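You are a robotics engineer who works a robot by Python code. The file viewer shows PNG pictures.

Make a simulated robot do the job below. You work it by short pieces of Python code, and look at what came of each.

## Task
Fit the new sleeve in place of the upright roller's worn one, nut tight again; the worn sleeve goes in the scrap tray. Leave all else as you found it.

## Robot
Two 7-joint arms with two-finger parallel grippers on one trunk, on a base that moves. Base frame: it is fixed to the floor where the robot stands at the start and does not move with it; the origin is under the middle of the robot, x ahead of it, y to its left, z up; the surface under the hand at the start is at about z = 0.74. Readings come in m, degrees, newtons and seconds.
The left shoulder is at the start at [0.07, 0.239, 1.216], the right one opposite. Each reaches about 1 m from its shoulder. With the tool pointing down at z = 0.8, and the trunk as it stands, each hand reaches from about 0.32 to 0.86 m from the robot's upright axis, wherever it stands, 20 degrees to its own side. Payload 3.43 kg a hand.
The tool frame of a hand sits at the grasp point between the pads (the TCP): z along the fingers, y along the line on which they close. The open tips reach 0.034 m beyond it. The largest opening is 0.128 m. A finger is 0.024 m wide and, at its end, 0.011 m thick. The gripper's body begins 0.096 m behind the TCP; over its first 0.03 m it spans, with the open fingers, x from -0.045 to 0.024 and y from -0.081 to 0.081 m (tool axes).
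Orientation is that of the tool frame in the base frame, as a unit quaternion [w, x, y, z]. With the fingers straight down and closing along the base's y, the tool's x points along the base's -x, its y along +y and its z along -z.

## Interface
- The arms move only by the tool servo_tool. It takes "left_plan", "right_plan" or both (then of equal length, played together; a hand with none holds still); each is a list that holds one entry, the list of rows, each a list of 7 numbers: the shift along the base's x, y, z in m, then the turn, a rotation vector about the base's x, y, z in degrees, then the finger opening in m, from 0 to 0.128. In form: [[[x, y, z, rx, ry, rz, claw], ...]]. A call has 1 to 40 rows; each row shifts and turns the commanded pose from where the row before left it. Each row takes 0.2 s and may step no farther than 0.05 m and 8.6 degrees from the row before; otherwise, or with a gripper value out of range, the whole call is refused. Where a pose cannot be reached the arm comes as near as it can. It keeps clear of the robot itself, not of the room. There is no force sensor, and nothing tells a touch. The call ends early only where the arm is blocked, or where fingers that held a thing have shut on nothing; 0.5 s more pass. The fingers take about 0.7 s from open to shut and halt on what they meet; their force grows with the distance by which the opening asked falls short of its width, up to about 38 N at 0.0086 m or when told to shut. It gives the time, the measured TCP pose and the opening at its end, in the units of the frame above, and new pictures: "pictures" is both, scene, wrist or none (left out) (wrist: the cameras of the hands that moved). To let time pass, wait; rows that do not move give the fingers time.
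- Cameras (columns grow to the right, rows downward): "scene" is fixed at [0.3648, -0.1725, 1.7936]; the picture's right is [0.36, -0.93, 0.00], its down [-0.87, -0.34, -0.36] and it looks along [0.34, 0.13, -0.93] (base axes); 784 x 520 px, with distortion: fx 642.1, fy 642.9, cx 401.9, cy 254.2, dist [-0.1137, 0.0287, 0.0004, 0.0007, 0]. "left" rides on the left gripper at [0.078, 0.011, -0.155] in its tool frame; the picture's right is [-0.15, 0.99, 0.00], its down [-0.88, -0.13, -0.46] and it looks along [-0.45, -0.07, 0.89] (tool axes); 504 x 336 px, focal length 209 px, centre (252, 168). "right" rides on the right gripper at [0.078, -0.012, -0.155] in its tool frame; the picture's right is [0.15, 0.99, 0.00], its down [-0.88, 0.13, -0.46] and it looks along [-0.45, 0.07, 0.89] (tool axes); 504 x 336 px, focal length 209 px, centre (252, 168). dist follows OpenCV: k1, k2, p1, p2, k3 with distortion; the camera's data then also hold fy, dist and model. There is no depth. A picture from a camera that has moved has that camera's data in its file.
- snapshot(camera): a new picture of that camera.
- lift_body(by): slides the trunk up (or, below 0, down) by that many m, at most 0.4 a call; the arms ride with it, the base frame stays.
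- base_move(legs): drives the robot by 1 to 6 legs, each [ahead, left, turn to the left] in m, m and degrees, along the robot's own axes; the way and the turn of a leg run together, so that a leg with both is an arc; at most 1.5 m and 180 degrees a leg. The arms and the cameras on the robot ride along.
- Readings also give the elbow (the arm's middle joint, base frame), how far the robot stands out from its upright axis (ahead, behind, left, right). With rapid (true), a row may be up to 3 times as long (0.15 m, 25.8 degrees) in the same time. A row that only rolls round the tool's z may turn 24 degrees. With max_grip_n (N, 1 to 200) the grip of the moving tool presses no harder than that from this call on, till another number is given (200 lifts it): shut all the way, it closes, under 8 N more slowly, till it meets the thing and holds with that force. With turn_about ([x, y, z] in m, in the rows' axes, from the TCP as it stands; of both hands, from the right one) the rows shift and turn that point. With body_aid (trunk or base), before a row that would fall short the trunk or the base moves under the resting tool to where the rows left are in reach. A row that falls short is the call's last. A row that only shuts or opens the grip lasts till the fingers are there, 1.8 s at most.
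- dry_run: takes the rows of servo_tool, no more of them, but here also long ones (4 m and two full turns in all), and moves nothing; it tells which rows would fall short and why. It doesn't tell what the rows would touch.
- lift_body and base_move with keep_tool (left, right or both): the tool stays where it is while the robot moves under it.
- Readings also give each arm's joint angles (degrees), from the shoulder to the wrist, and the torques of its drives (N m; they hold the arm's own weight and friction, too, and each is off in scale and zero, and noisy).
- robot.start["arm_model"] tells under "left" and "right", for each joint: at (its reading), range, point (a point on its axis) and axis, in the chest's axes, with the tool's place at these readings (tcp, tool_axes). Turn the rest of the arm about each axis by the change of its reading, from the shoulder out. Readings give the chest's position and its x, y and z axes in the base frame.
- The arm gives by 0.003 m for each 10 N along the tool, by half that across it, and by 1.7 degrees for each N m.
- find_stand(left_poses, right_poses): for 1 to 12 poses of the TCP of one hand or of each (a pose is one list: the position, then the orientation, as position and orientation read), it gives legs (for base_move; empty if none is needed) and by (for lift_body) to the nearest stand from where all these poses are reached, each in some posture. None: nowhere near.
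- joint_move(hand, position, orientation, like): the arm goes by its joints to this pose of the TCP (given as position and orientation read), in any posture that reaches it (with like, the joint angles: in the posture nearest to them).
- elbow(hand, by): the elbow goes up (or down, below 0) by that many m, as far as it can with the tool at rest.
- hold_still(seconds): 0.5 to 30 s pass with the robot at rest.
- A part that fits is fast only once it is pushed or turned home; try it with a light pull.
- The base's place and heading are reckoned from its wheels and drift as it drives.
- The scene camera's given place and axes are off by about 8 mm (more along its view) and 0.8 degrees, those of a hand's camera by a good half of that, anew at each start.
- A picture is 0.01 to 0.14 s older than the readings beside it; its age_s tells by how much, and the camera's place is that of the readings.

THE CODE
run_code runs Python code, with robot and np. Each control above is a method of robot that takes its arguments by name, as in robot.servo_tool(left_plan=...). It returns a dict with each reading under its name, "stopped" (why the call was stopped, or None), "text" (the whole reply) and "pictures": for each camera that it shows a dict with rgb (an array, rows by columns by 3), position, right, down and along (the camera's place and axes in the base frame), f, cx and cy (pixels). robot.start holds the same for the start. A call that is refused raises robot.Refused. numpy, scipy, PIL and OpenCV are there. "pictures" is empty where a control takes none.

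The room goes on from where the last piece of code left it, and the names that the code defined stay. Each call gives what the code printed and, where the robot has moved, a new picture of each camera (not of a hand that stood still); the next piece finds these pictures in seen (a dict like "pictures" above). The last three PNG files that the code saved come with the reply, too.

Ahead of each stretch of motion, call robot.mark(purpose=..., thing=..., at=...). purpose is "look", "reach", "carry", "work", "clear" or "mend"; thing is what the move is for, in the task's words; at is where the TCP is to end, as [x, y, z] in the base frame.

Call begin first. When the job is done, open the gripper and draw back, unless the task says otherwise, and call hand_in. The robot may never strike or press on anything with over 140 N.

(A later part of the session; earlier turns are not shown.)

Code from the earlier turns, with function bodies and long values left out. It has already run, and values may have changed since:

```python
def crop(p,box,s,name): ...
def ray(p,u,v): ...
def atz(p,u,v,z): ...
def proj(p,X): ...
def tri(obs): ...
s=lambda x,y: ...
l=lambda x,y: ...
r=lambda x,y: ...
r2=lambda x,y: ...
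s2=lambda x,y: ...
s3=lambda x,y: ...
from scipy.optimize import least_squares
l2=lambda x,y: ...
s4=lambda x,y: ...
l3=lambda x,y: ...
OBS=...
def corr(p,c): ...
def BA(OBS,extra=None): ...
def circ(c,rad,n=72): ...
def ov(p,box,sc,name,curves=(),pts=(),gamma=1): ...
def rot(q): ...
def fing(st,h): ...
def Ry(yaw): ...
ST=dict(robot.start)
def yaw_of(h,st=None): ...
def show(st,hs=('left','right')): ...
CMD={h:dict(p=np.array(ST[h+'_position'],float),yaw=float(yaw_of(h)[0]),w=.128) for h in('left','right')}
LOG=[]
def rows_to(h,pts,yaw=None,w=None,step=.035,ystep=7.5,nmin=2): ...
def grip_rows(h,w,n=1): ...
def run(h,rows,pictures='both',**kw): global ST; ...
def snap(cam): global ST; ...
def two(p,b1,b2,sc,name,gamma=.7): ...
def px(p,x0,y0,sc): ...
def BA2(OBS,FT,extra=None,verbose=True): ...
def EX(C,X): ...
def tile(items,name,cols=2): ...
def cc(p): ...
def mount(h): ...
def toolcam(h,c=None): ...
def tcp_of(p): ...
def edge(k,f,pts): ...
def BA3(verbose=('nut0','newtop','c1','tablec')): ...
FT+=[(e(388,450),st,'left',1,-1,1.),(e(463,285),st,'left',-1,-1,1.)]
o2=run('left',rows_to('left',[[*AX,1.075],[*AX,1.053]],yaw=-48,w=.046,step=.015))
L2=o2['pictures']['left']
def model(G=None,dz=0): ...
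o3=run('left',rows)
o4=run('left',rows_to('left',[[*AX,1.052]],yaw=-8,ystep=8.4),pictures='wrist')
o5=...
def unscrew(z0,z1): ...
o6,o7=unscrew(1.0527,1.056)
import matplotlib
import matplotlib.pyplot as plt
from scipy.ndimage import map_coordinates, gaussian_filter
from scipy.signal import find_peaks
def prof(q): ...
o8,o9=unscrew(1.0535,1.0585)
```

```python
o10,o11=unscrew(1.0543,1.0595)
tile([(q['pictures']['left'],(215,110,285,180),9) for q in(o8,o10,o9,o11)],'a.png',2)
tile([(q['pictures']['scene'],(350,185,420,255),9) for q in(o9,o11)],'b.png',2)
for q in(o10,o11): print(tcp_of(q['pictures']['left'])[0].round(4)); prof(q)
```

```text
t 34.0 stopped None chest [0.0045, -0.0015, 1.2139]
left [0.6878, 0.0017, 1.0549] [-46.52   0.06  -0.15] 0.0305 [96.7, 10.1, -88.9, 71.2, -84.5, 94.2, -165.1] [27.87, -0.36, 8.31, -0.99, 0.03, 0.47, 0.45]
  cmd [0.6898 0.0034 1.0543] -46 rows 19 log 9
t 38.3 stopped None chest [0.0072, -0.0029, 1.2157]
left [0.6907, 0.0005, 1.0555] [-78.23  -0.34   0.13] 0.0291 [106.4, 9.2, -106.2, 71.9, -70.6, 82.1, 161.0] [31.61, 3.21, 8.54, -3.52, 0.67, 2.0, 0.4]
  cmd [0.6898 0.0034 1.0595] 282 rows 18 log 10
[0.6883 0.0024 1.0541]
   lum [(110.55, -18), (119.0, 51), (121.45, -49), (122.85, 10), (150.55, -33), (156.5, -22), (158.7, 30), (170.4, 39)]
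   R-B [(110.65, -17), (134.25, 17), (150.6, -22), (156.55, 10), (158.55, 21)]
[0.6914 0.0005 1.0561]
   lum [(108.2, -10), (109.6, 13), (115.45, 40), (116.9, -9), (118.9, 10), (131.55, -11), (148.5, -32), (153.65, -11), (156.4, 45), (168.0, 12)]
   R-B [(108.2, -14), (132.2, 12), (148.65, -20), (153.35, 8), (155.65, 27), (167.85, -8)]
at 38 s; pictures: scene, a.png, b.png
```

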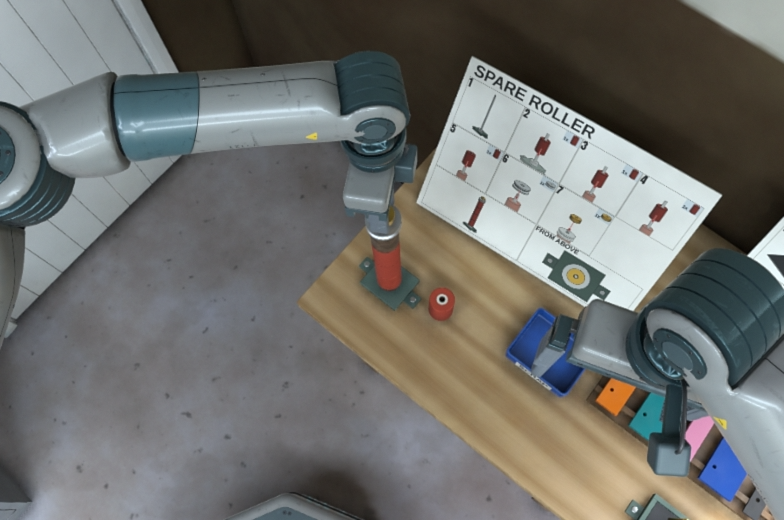

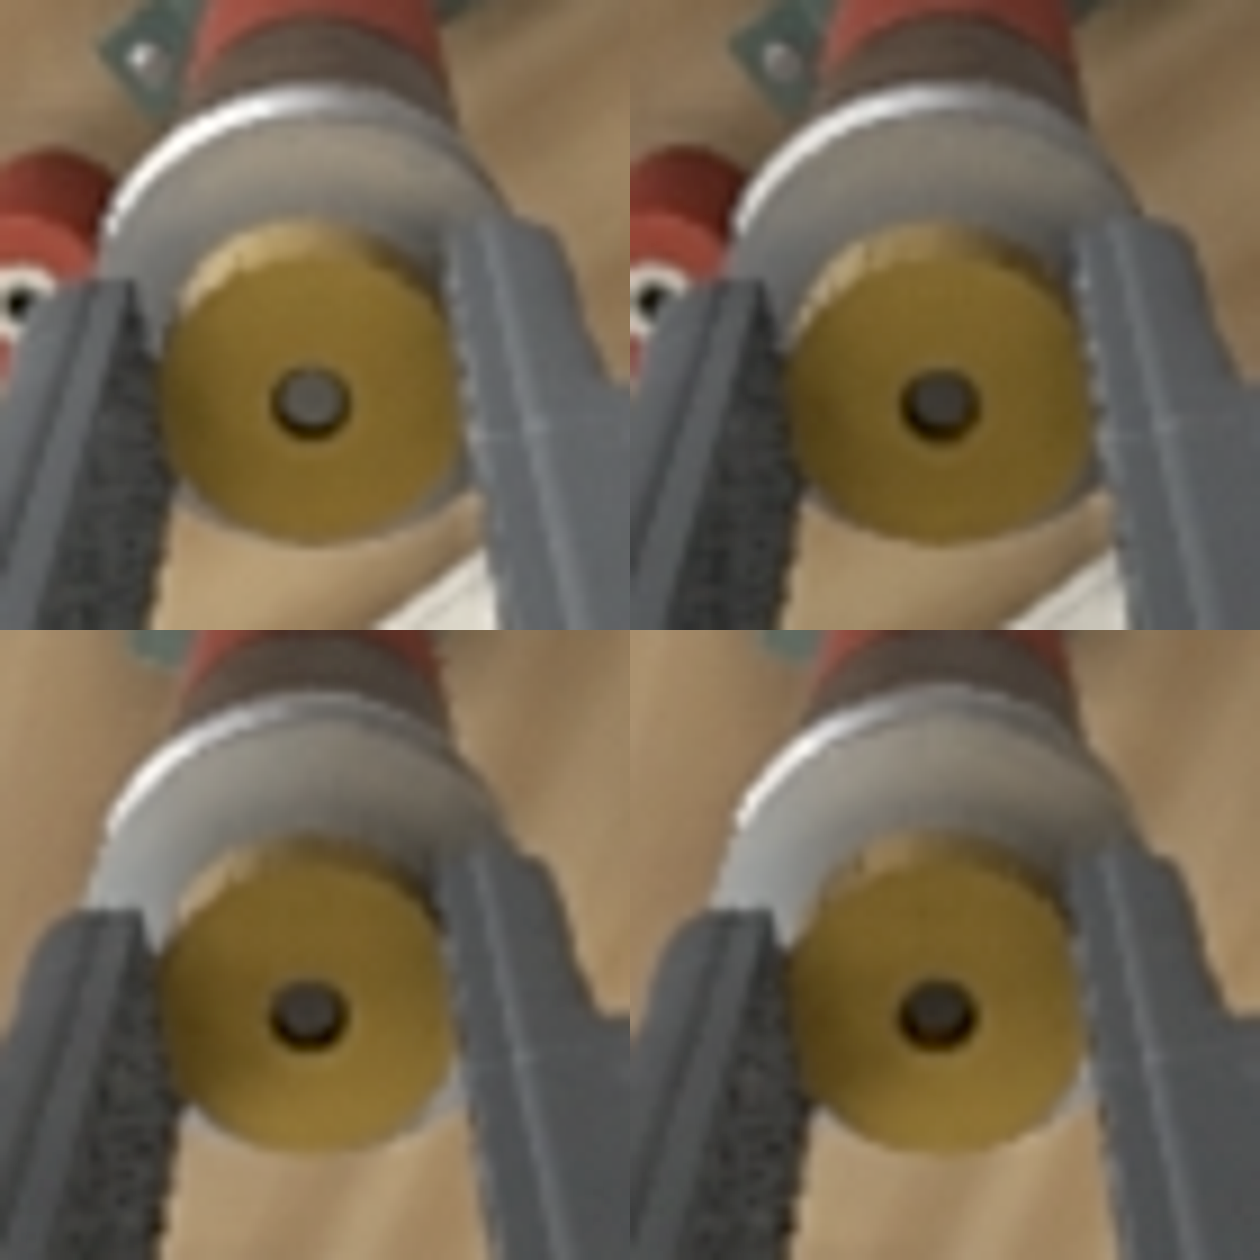

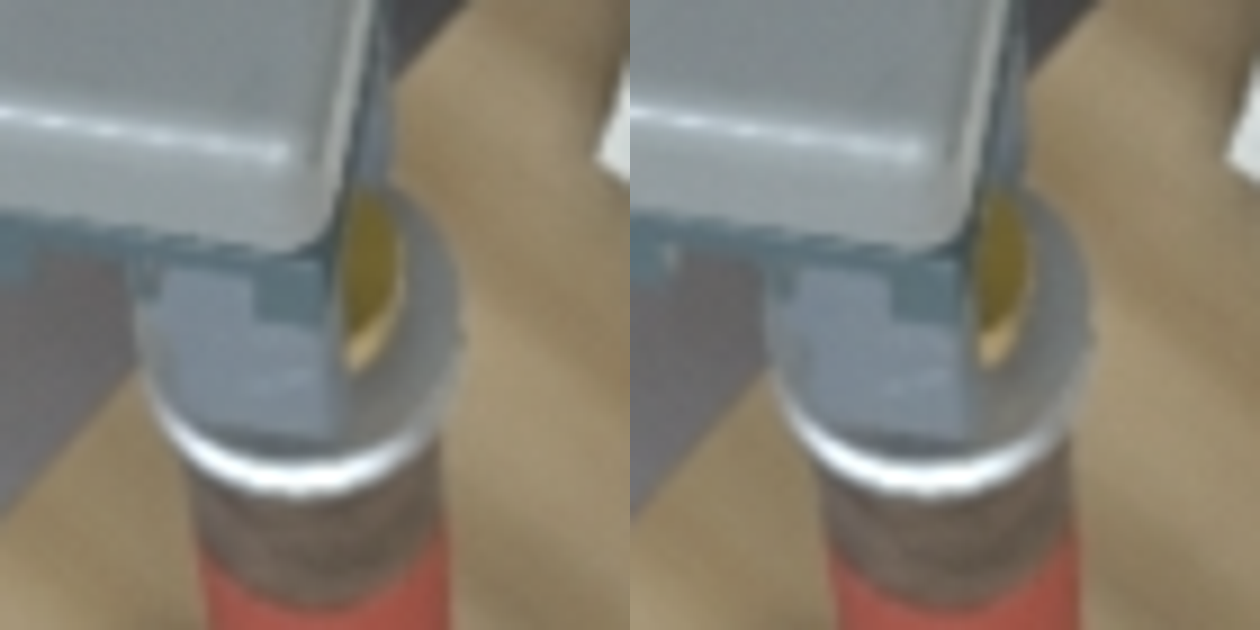

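```python
o12,o13=unscrew(1.0552,1.0605)
tile([(q['pictures']['left'],(215,110,285,180),9) for q in(o10,o12,o11,o13)],'a.png',2)
for q in(o12,o13): print(tcp_of(q['pictures']['left'])[0].round(4)); prof(q)
```

```text
t 43.2 stopped None chest [0.0065, -0.0021, 1.2153]
left [0.6887, 0.0013, 1.0558] [-46.31   0.26   0.02] 0.0303 [96.3, 10.0, -88.1, 71.2, -85.2, 94.7, -164.8] [28.48, 0.07, 8.45, -0.28, 0.15, 0.32, 0.38]
  cmd [0.6898 0.0034 1.0552] -46 rows 19 log 11
t 47.4 stopped None chest [0.007, -0.0031, 1.2175]
left [0.6909, 0.0003, 1.0582] [-78.23  -0.48  -0.05] 0.0288 [106.1, 9.2, -105.6, 71.4, -70.6, 82.5, 160.7] [27.83, 3.01, 6.56, -3.74, -0.05, 1.88, 0.36]
  cmd [0.6898 0.0034 1.0605] 282 rows 18 log 12
[0.6889 0.0014 1.0547]
   lum [(110.3, -10), (118.3, 49), (121.1, -32), (122.75, 9), (133.6, -15), (137.5, 9), (150.5, -33), (155.65, -12), (158.45, 42), (169.65, 32)]
   R-B [(110.55, -16), (133.75, 15), (150.6, -21), (155.4, 8), (157.75, 24)]
[0.6898 0.0024 1.059 ]
   lum [(108.6, 15), (114.5, 38), (131.45, -14), (147.8, -36), (152.2, 10), (155.9, 32), (167.45, 22)]
   R-B [(131.5, 14), (148.4, -23), (152.35, 10), (155.6, 13), (167.25, -8)]
at 47 s; pictures: scene, left, a.png
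```

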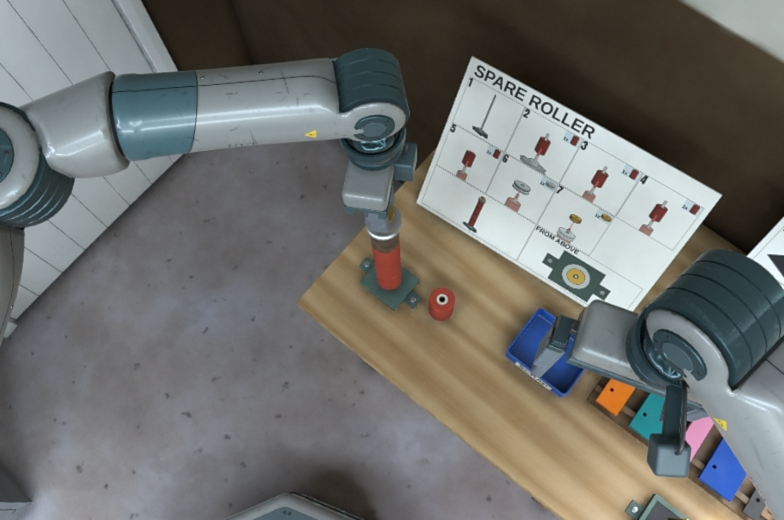

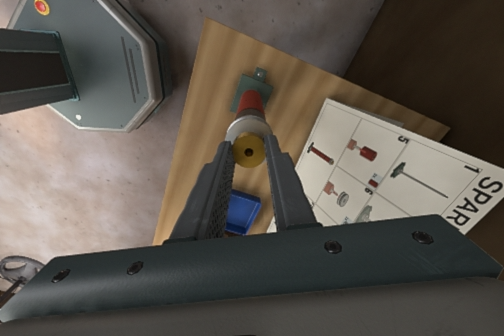

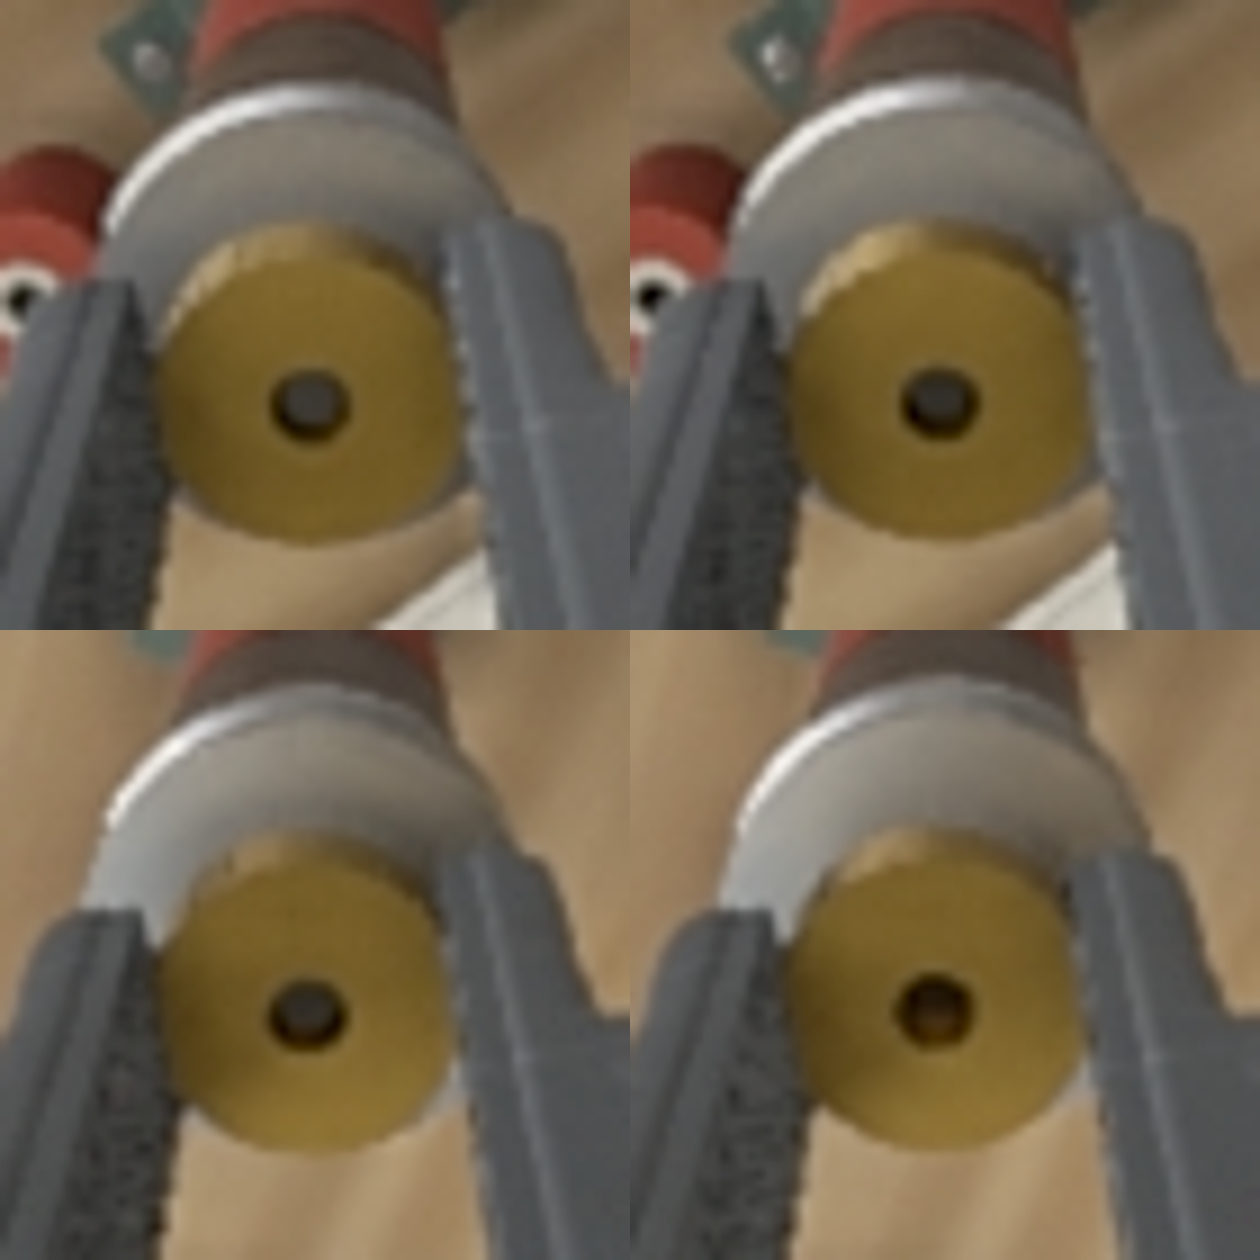

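```python
robot.mark(purpose='carry',thing='nut',at=[.6908,.0014,1.072])
rows=rows_to('left',[[.6908,.0014,1.0615]],nmin=1)+rows_to('left',[[.6908,.0014,1.072]],step=.004)
o14=run('left',rows)
tile([(q['pictures']['left'],(205,100,295,190),8) for q in(o13,o14)],'a.png',2)
tile([(q['pictures']['scene'],(350,185,420,255),9) for q in(o13,o14)],'b.png',2)
print(tcp_of(o14['pictures']['left'])[0].round(4)); prof(o14)
```

```text
t 48.7 stopped None chest [0.0055, -0.0018, 1.2165]
left [0.6892, -0.0006, 1.0688] [-78.23  -0.06  -0.25] 0.0288 [106.8, 8.5, -105.3, 70.1, -70.0, 84.1, 160.0] [28.29, 0.69, 7.04, -3.53, 0.15, 0.2, 0.35]
  cmd [0.6908 0.0014 1.072 ] 282 rows 5 log 13
[0.6903 0.0012 1.0708]
   lum [(112.4, 38), (113.85, -8), (115.65, 25), (131.45, -34), (147.5, 37), (150.55, -47), (156.45, 18), (167.5, 24)]
   R-B [(131.65, 15), (147.2, -22), (150.75, 16)]
at 49 s; pictures: scene, left, a.png, b.png
```

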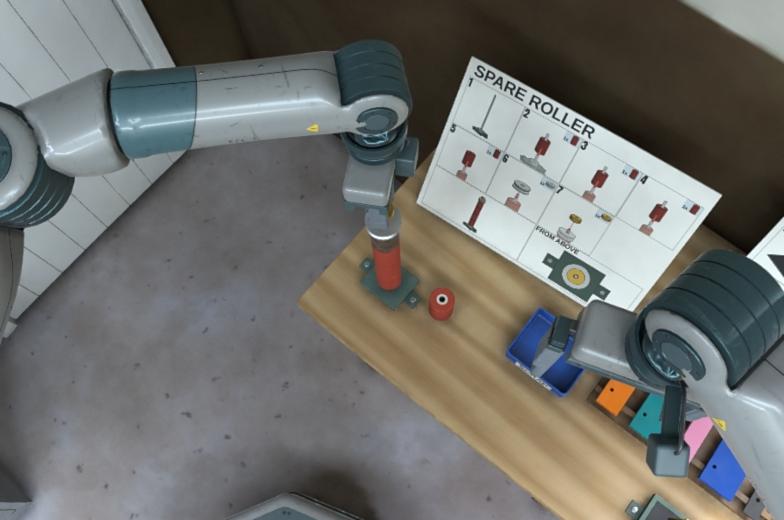

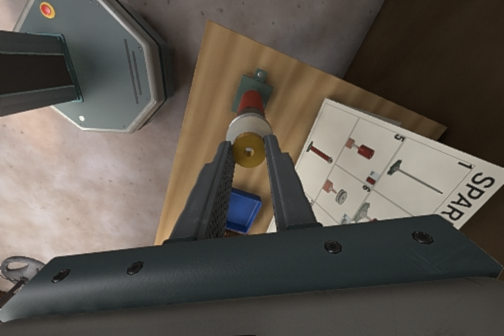

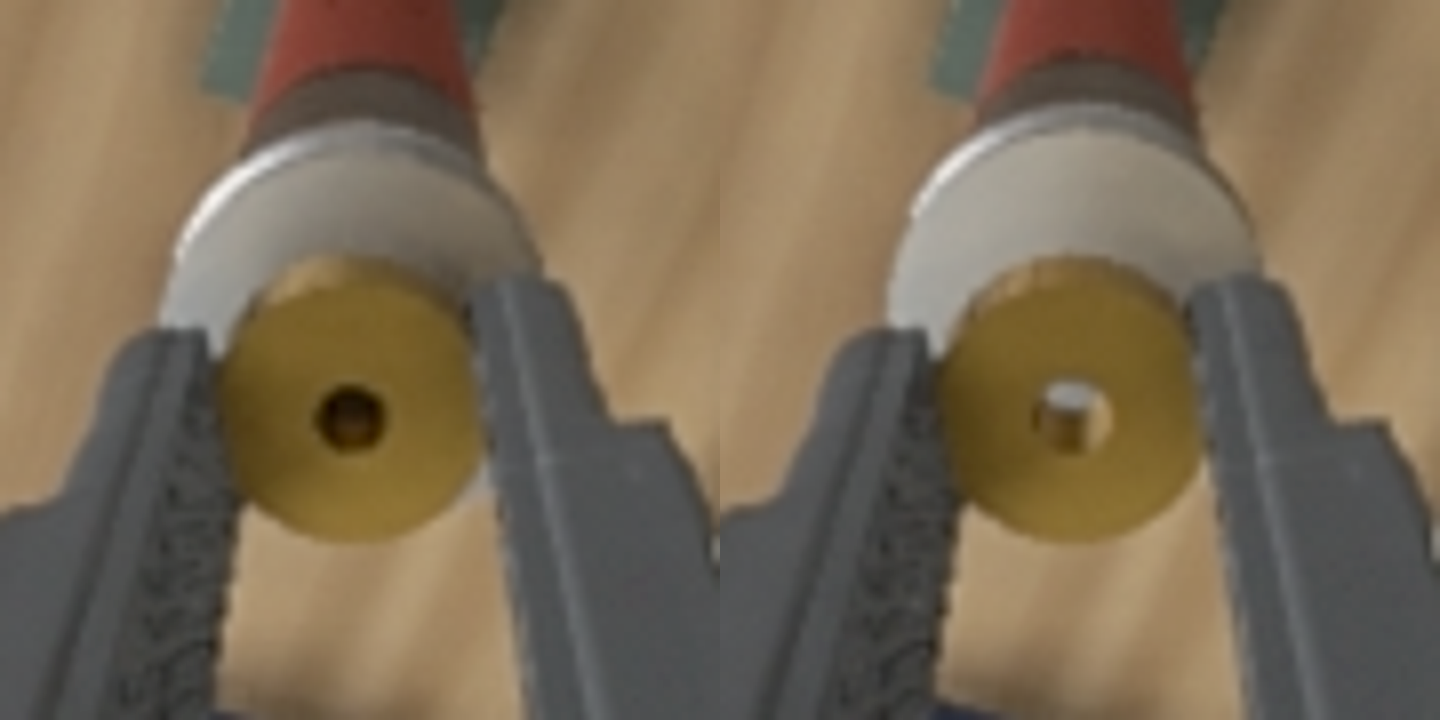

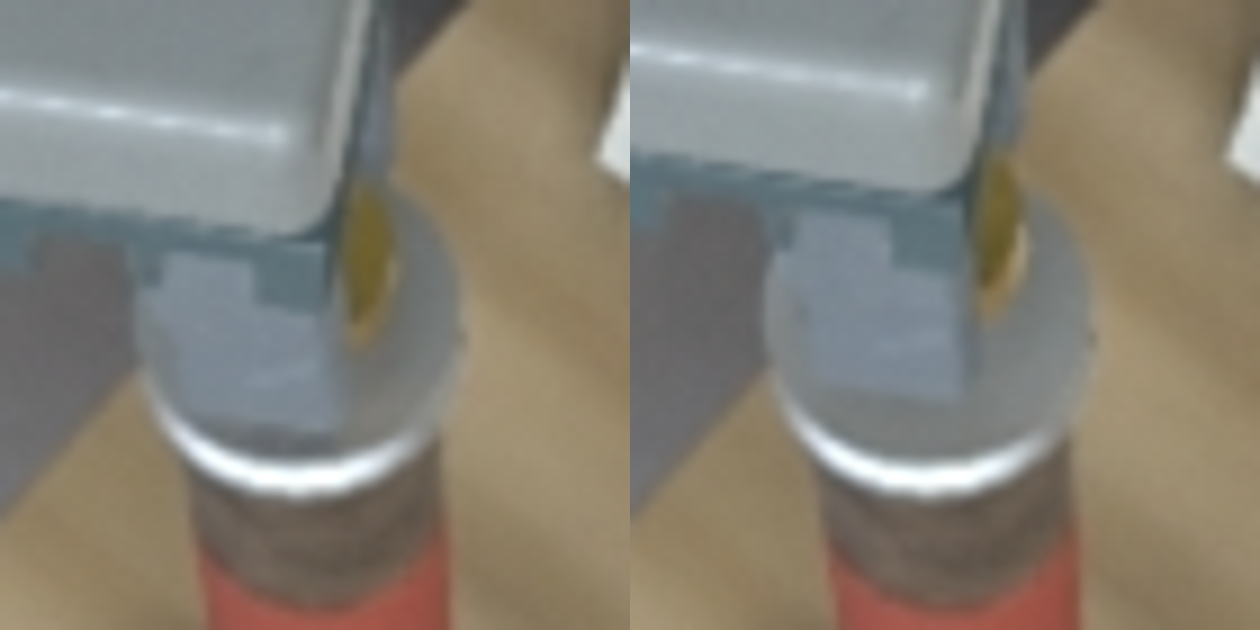

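```python
def run2(rl,rr,pictures='both',**kw):
    global ST
    n=max(len(rl),len(rr)); rl=rl+[[0]*6+[rl[-1][6]]]*(n-len(rl)); rr=rr+[[0]*6+[rr[-1][6]]]*(n-len(rr))
    o=robot.servo_tool(left_plan=[rl],right_plan=[rr],pictures=pictures,**kw); ST={**ST,**o}; LOG.append(ST)
    for k,v in o['pictures'].items(): v['name']=k
    show(ST); print('  cmd',CMD,'rows',n,'log',len(LOG)-1)
    if o['stopped']: print(o['text'])
    return ST
CMD['right']['p']=np.array([.5401,-.3101,1.1755]); CMD['right']['yaw']=0.
robot.mark(purpose='reach',thing='disc under the nut',at=[.6895,.0025,1.10])
rl=rows_to('left',[[.6908,.0014,1.10],[.63,.23,1.11]])
rr=rows_to('right',[[.675,-.03,1.13],[.6895,.0025,1.10]],yaw=-52,w=.066,step=.03)
o15=run2(rl,rr)
R1=o15['pictures']['right']
ov(R1,(165,50,325,210),7,'a.png',gamma=.8)
ov(cc(R1),(165,50,325,210),7,'b.png',model()+fing(o15,'right'),gamma=.8)
ov(o15['pictures']['scene'],(490,295,610,410),7,'c.png')
print(tcp_of(R1)[0])
```

```text
t 53.1 stopped None chest [0.0058, 0.0021, 1.2154]
left [0.6295, 0.2282, 1.1086] [-78.23  -0.14  -0.18] 0.0288 [114.7, 38.1, -107.5, 94.8, -71.0, 86.8, 154.9] [24.64, -4.54, 8.35, -2.74, 0.13, 0.2, 0.4]
right [0.6888, 0.0029, 1.0995] [-51.85  -0.26  -0.  ] 0.0658 [103.0, 8.8, -92.8, 69.2, -78.1, 93.7, -67.7] [26.5, 1.68, 9.14, -2.18, 0.25, 0.1, 0.25]
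  cmd {'left': {'p': array([0.63, 0.23, 1.11]), 'yaw': 282, 'w': 0.0}, 'right': {'p': array([0.6895, 0.0025, 1.1   ]), 'yaw': -52, 'w': 0.066}} rows 15 log 14
[0.68703656 0.00339097 1.10028005]
at 53 s; pictures: scene, right, left, a.png, b.png, c.png
```

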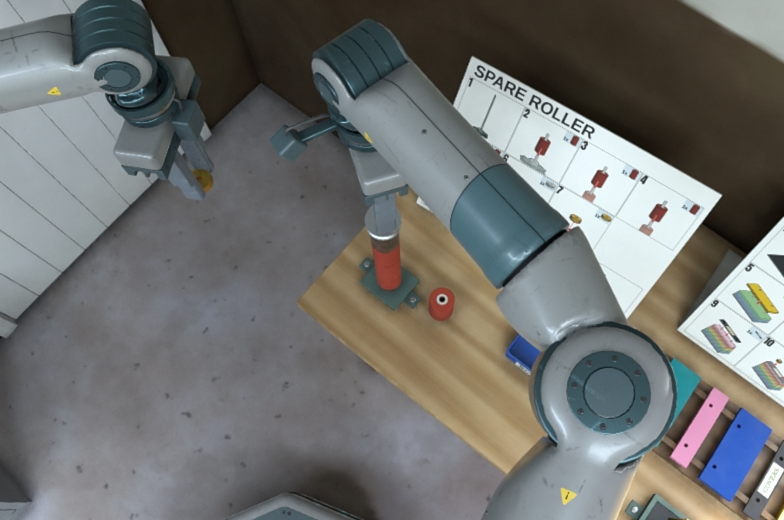

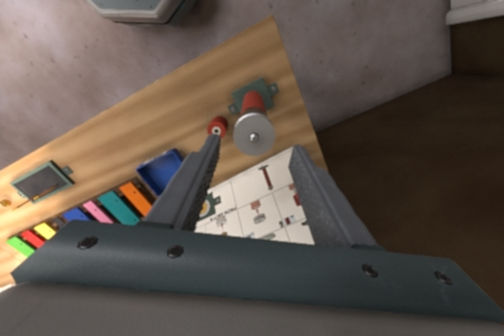

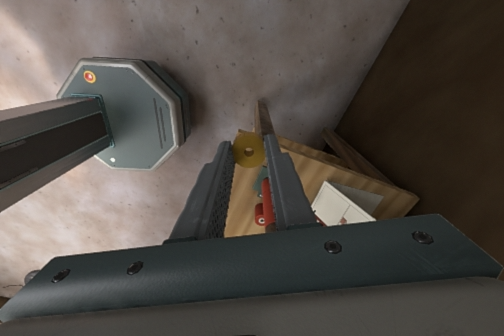

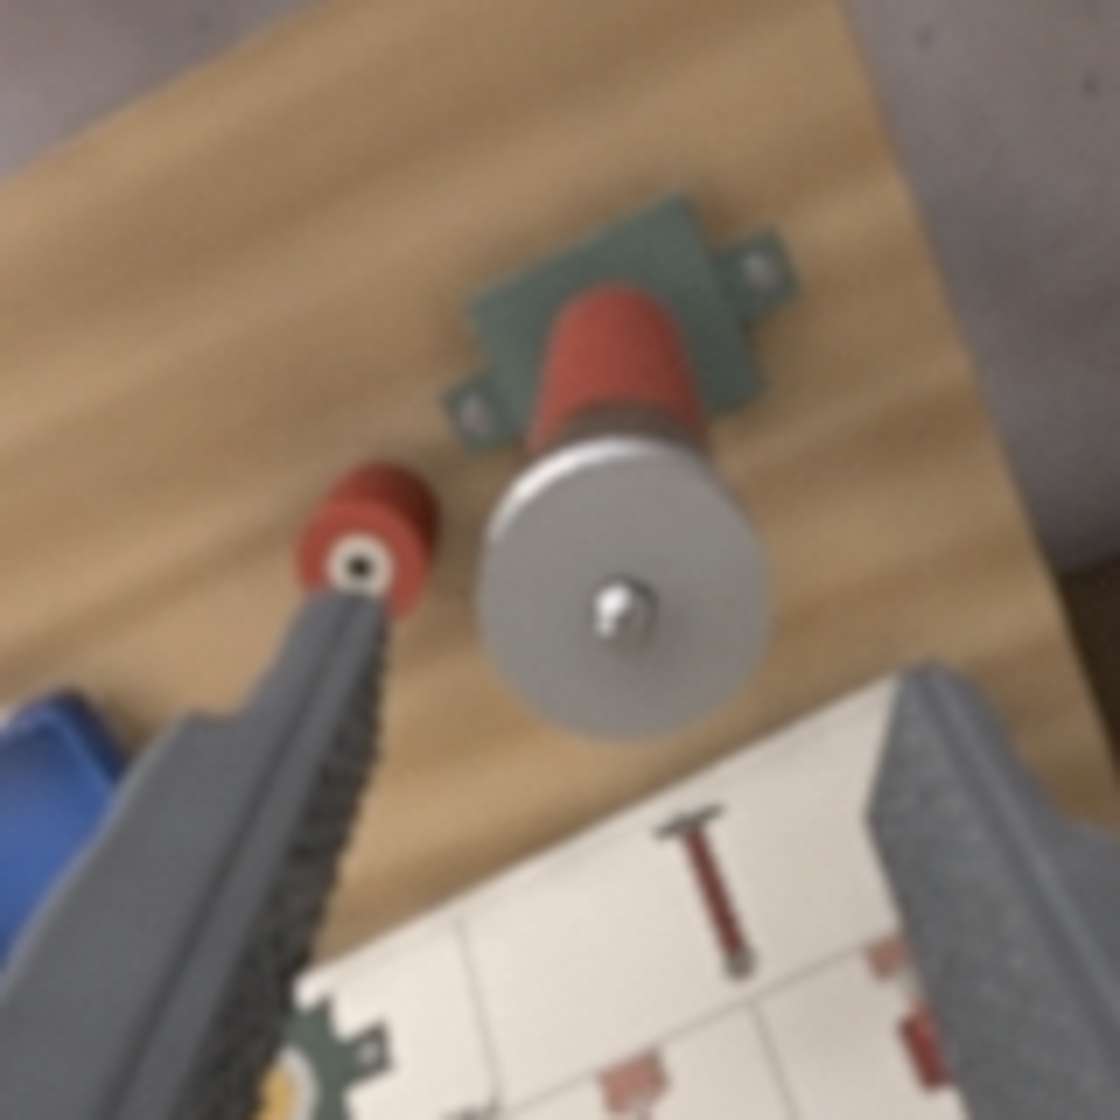

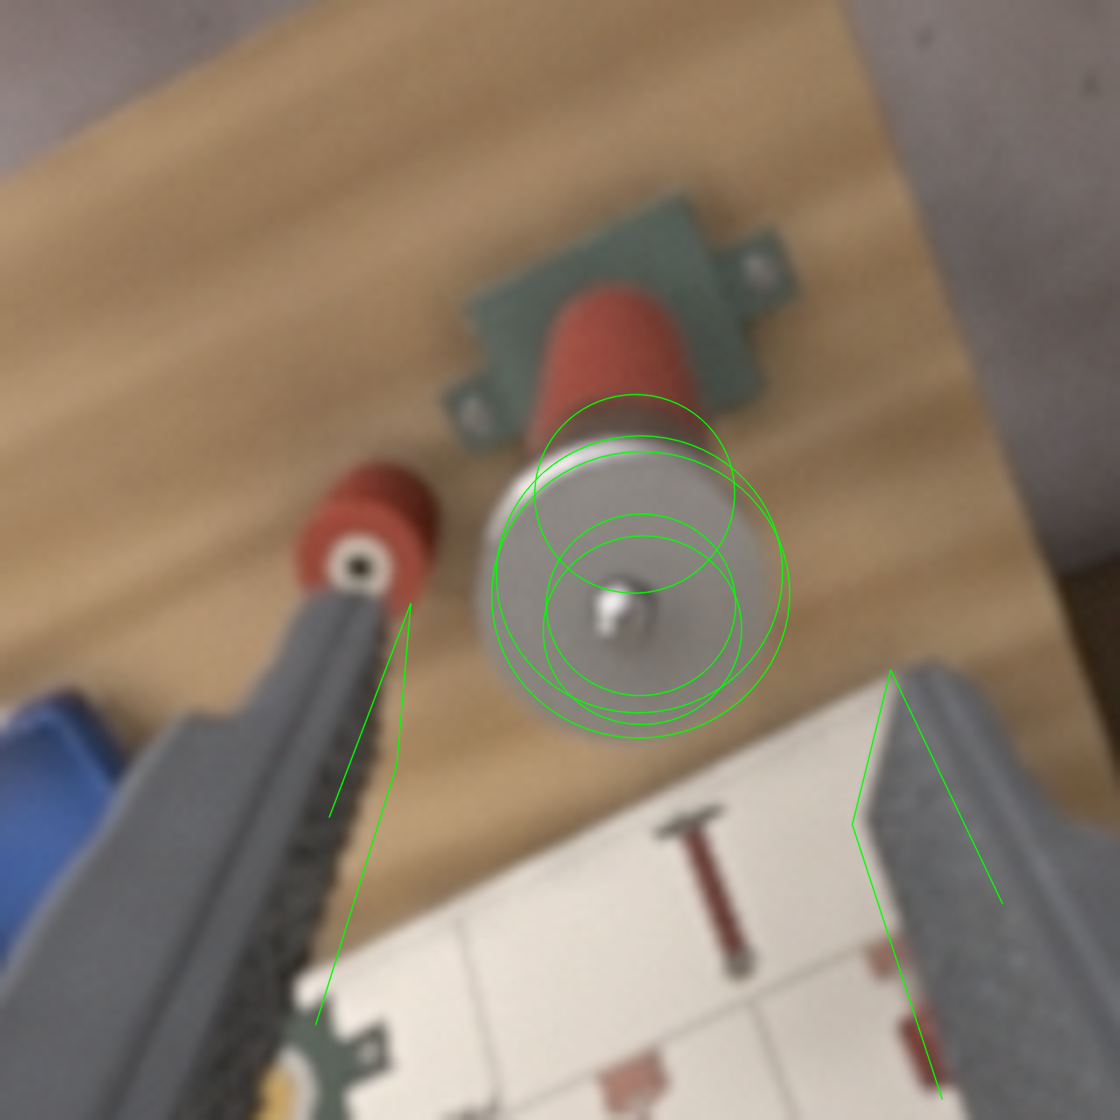

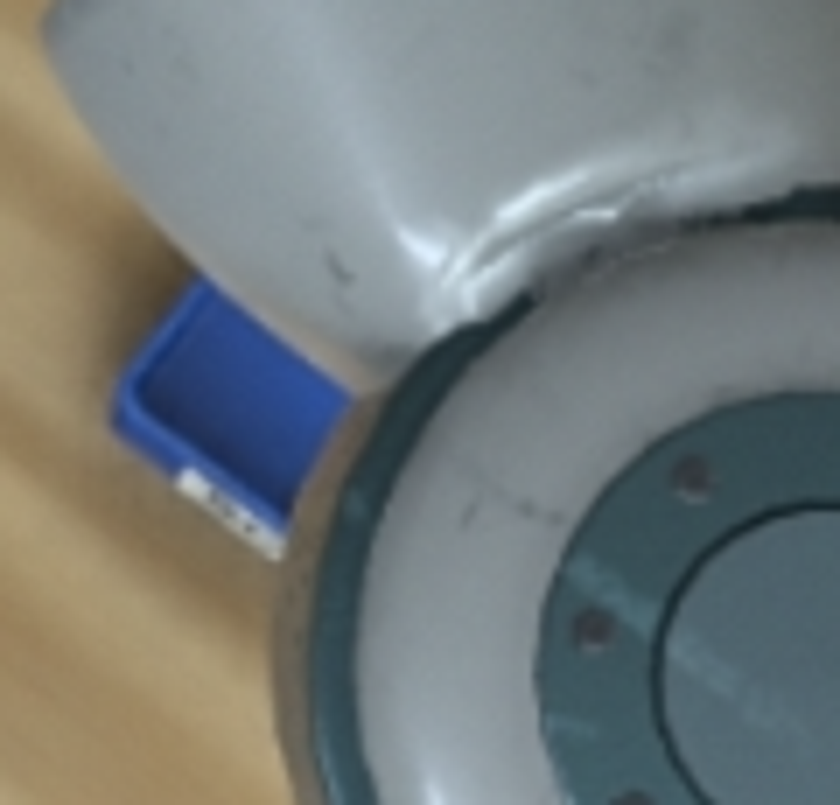

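```python
m=px(R1,165,50,7)
OBS['newtop'].append(m(359,567));OBS['boltR'].append(m(478,412));OBS['boltL'].append(m(762,268));OBS['c1'].append(m(465,300));OBS['c2'].append(m(683,188))
edge('dt',m,[(476,598),(774,598),(625,743)]); edge('db',m,[(615,438)]); edge('sb',m,[(620,398)])
FT+=[(m(389,600),o15,'right',1,-1,.6),(m(902,668),o15,'right',1,1,.5),(m(866,822),o15,'right',-1,1,.5)]
m=px(L2,180,60,7); edge('dt',m,[(660,605),(485,777),(485,443)]); edge('db',m,[(485,422)]); edge('nt',m,[(361,655),(605,655),(485,548),(483,769)]); edge('nb',m,[(485,519)]); edge('sb',m,[(492,364)])
C,G,X=BA3()
def fitcirc(p,z,r,c0=(0,0),ch=None,angs=None,span=.003,sign=0,cam=None,free_r=True):
    """circle in the plane z of the tool frame (or of cam's frame): sub-pixel edge fit"""
    tc=cam or toolcam(p['name']); im=p['rgb'].astype(float)
    chs=[ch(im)] if ch else [im[...,i] for i in range(3)]
    angs=np.radians(np.arange(0,360,6) if angs is None else np.array(angs)); c=np.array(c0,float)
    for it in range(2):
        pts=[]
        for a in angs:
            rr=r+np.linspace(-span,span,61); Y=np.c_[c[0]+rr*np.cos(a),c[1]+rr*np.sin(a),0*rr+z]; uv=proj(tc,Y)
            gs=[np.gradient(map_coordinates(q,[uv[:,1],uv[:,0]],order=3,prefilter=False)) for q in chs]
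            g=sign*gs[0] if sign else np.sqrt(sum(q*q for q in gs)); i=np.argmax(g)
            if 0<i<60: pts.append(Y[i,:2])
        pts=np.array(pts)
        o=least_squares(lambda x:(np.linalg.norm(pts-x[:2],axis=1)-(x[2] if free_r else r))*1e3,[*c,r],loss='cauchy',f_scale=.25); c=o.x[:2]; r=o.x[2] if free_r else r; span*=.6
    return (c*1e3).round(2),round(r*1e3,2),round(float(np.median(abs(o.fun))),2),len(pts)
print('disc in tool',fitcirc(R1,1.100-G[6],.0254,angs=range(80,281,5)))
```

```text
scene [-0.0043 -0.0118 -0.0235 -0.0773 -0.9478  0.3402] [0.0021 0.0021 0.0026 0.1342 0.1258 0.118 ]
left [ 0.0023  0.0013  0.0036 -0.0884  0.2705  0.0829] [0.0005 0.0008 0.0015 0.1252 0.1289 0.1187]
right [-0.0035 -0.      0.0028 -0.0214  0.1067  0.2822] [0.0006 0.0008 0.0015 0.142  0.1335 0.1143]
G [0.0001 0.0118 0.0025 0.0339 1.0296 1.0173 1.0139 1.0021 0.9443 0.0159 0.0254 0.0215] [0.0005 0.0002 0.0004 0.001  0.0016 0.002  0.0016 0.0016 0.002  0.0002 0.0002 0.0005] [[0.7, 0.9], [0.5, -0.7], [-0.1, 1.7], [-0.7, 0.6], [-1.1, -1.4], [-1.5, 0.6], [1.7, -1.4], [0.7, 0.8], [-0.3, 0.2], [-0.7, 0.5], [-0.7, 1.1], [-3.1, -0.4], [-2.2, -0.2], [-1.5, -1.4], [0.5, -0.5], [-0.3, -0.7]]
[array([ 0.9,  1.1, -1.3,  0.8,  0.9, -0.2, -0.2, -0.7, -0.6,  0.1,  0.4, -0.1, -0.4,  0.8,  0.5, -0.5,  1. , -0.5, -0.3, -0.4]), array([-1.4, -0.7, -0.4,  0.9,  0.1, -0. ,  0.7,  0.1,  0. , -0.5]), array([-1.9, -0.9,  0.1,  0.9, -1.7, -1.1,  0.6,  0.6, -1.3, -0.6]), array([-0.1,  0.1, -0.4,  0.4, -0.4,  0.4,  0.5,  0.1, -0.4, -0.1,  0.5, -0.2, -0.4]), array([ 0.3, -0.4])]
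[[ 0.0004 -0.0004  0.0003 -0.0297  0.0545 -0.0117]
 [ 0.0003 -0.     -0.0004  0.0155  0.0149 -0.0055]
 [-0.0001  0.0003 -0.0001  0.01   -0.0282 -0.0045]
 [ 0.0014 -0.0002  0.0001 -0.0409  0.1172  0.0171]
 [-0.0001 -0.     -0.0003  0.0594 -0.0411 -0.0093]]
newtop [ 0.6765 -0.097   0.8016] [0.0009 0.0008 0.0021] [[0.1, -0.1], [0.1, 0.1], [0.1, -0.2], [-0.2, 0.1], [0.1, -0.1]]
c1 [ 0.6461 -0.0239  0.7472] [0.0009 0.0008 0.0023] [[0.2, -0.1], [-0.1, -0.6], [0.3, 0.0], [0.2, -0.1], [-0.1, -0.1], [0.1, 0.3]]
tablec [0.5973 0.1405 0.7391] [0.0011 0.0012 0.0027] [[-0.8, -0.2], [-0.6, 0.2], [-0.4, -0.3]]
nut0 [0.6898 0.003  1.0291] [0.0006 0.0005 0.0016] [[0.2, 0.4], [0.1, 0.1], [0.1, 0.2]]
disc in tool (array([-2.04, -0.27]), np.float64(25.25), 0.11, 41)
at 53 s; pictures: none, as the robot has not moved
```

```python
AR=np.array([.6905,.0015])
robot.mark(purpose='reach',thing='disc under the nut',at=[*map(float,AR),1.0385])
o16=run('right',rows_to('right',[[*AR,1.0385]],step=.02))
R2=o16['pictures']['right']
print(tcp_of(R2)[0]); f_=fitcirc(R2,1.0385-G[6],.0254,angs=list(range(125,236,4))); print(f_, fitcirc(R2,1.0385-G[6],.0253,angs=list(range(105,256,4)),free_r=False))
tc=toolcam('right'); 
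def tp(p): return {**toolcam(p['name']),'rgb':p['rgb']}
tile([(tp(R2),(210,100,300,190),8,[circ([0,0,1.0385-G[6]],.0253),circ([0,0,1.0385-G[7]],.0253),circ([0,0,1.0385-1.029],.003)]),(R2,(210,100,300,190),8),(o16['pictures']['scene'],(340,180,430,270),8)],'a.png')
```

```text
t 54.7 stopped None chest [0.0059, 0.0021, 1.2154]
right [0.6896, 0.0026, 1.0376] [-51.85  -0.26  -0.  ] 0.0658 [98.5, 9.5, -94.8, 71.5, -81.4, 89.5, -66.6] [26.39, 1.47, 8.76, -2.19, 0.0, -0.16, 0.07]
  cmd [0.6905 0.0015 1.0385] -52 rows 6 log 15
[0.68945742 0.00278417 1.0379241 ]
(array([-1.33, -0.51]), np.float64(24.45), 0.1, 21) (array([-0.24, -0.58]), 25.3, 0.16, 33)
at 55 s; pictures: scene, right, a.png
```

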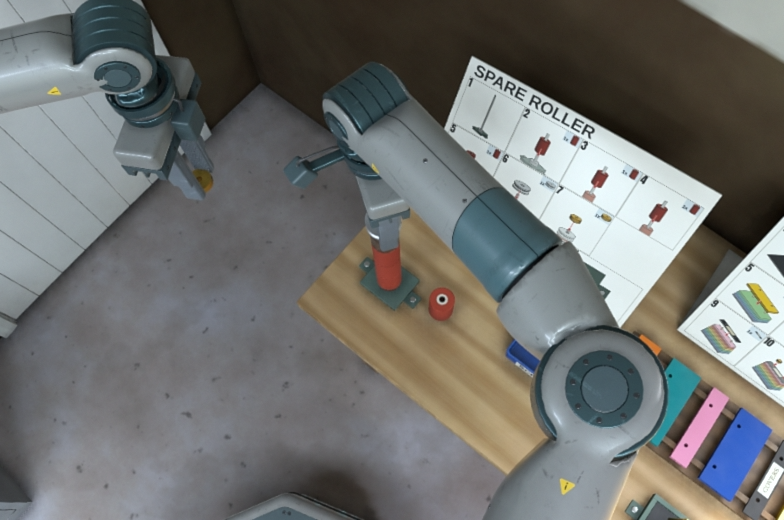

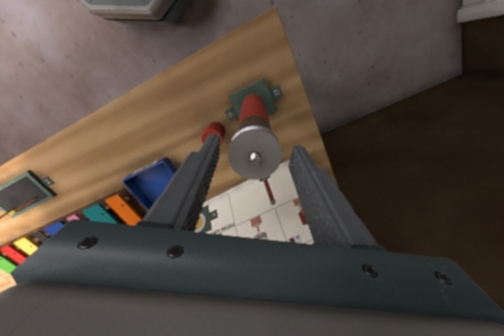

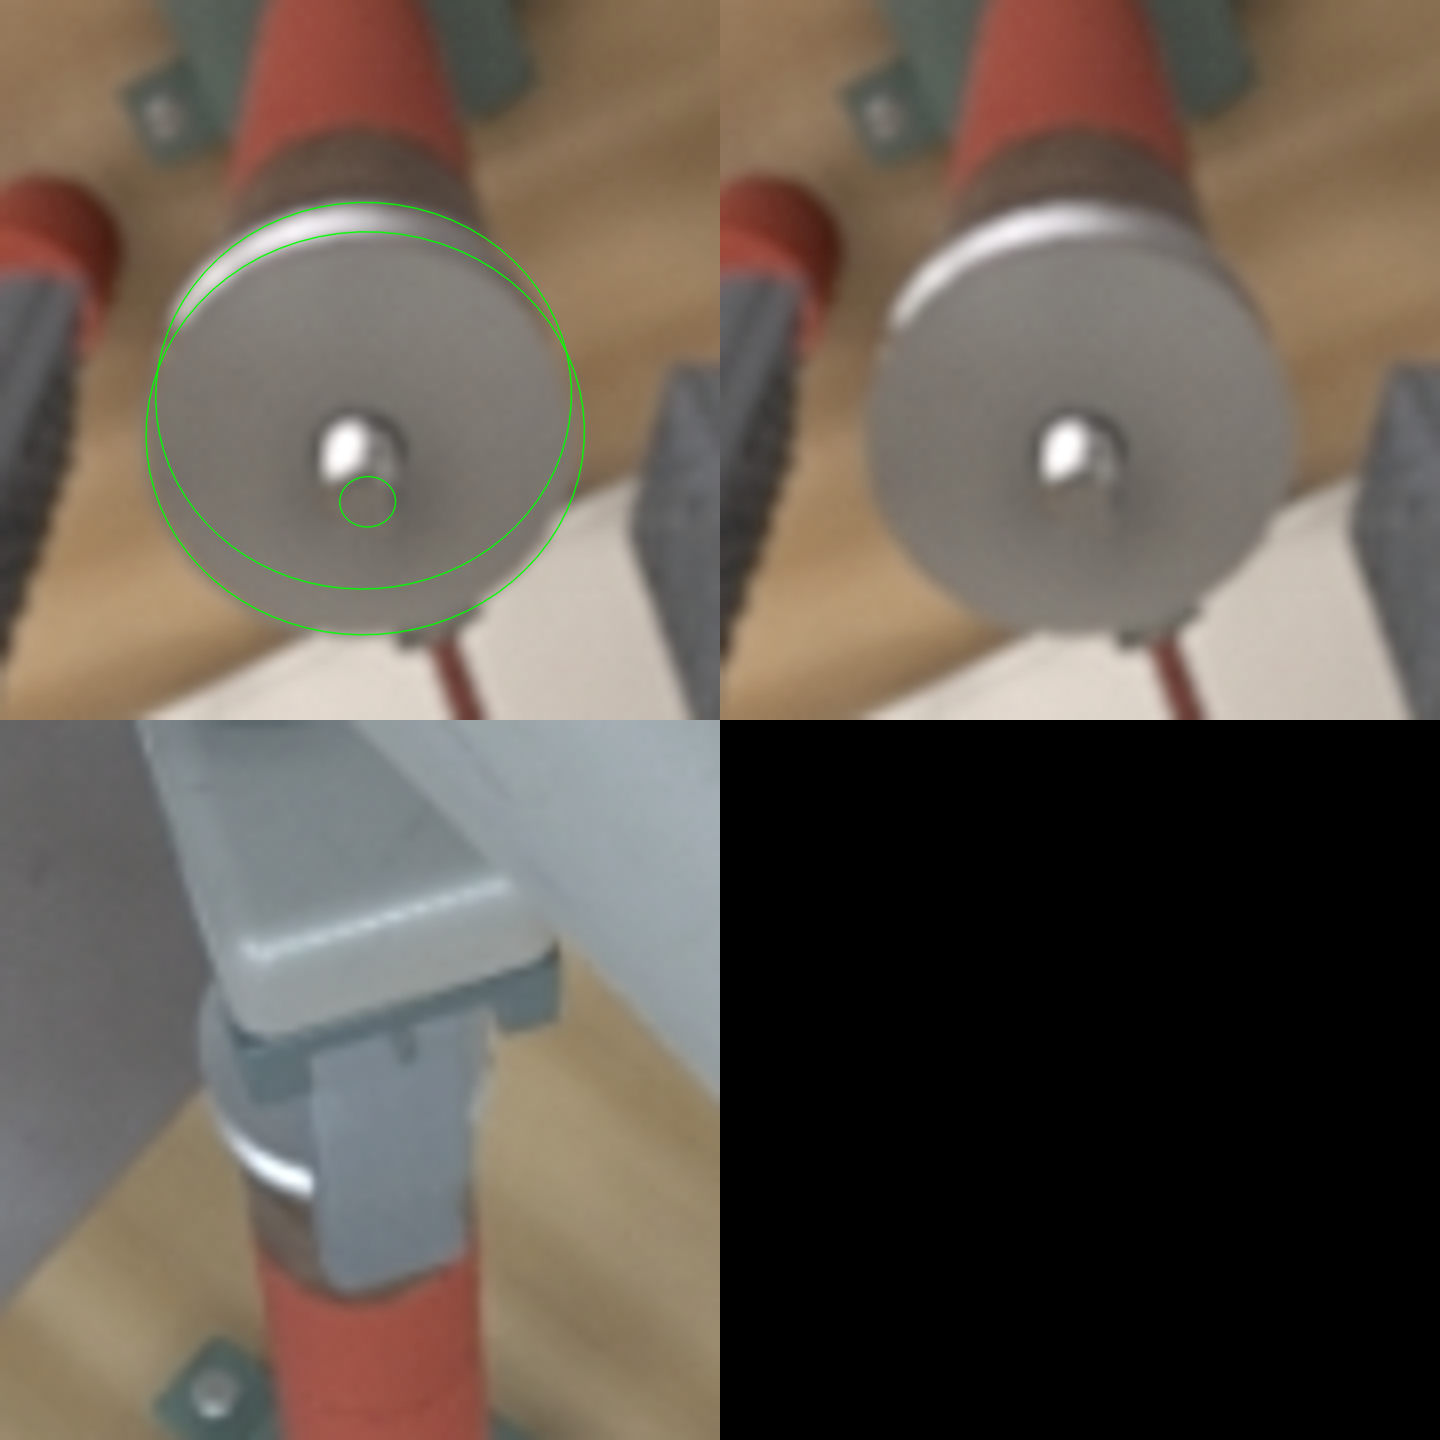

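```python
AR=np.array([.6903,.0011])
o17=run('right',rows_to('right',[[*AR,1.0385]],nmin=1)+grip_rows('right',0.),max_grip_n=25)
if .044<o17['right_width']<.054:
    robot.mark(purpose='carry',thing='disc under the nut',at=[.585,-.165,.777])
    o18=run('right',rows_to('right',[[*AR,1.075]],step=.009))
    tile([(q['pictures']['right'],(210,100,300,190),8) for q in(o17,o18)]+[(q['pictures']['scene'],(340,180,430,270),8) for q in(o17,o18)],'a.png')
    for q in(o17,o18): print(tcp_of(q['pictures']['right'])[0])
```

```text
t 56.0 stopped None chest [0.0058, 0.0021, 1.2154]
right [0.6894, 0.0028, 1.0391] [-51.85   0.05  -0.15] 0.0492 [98.4, 9.7, -94.6, 71.5, -81.3, 89.5, -66.8] [27.52, 1.03, 7.77, -1.64, 0.05, 0.22, 0.25]
  cmd [0.6903 0.0011 1.0385] -52 rows 2 log 16
t 57.9 stopped None chest [0.0058, 0.0021, 1.2154]
right [0.6886, 0.0014, 1.0748] [-51.69  -0.25  -0.26] 0.0492 [101.0, 9.2, -93.3, 70.2, -79.6, 92.4, -67.3] [27.77, 0.81, 9.1, -1.89, 0.19, 0.03, 0.17]
  cmd [0.6903 0.0011 1.075 ] -52 rows 7 log 17
[0.68954389 0.00153687 1.03823116]
[0.68736902 0.00240019 1.07506487]
at 58 s; pictures: scene, right, a.png
```

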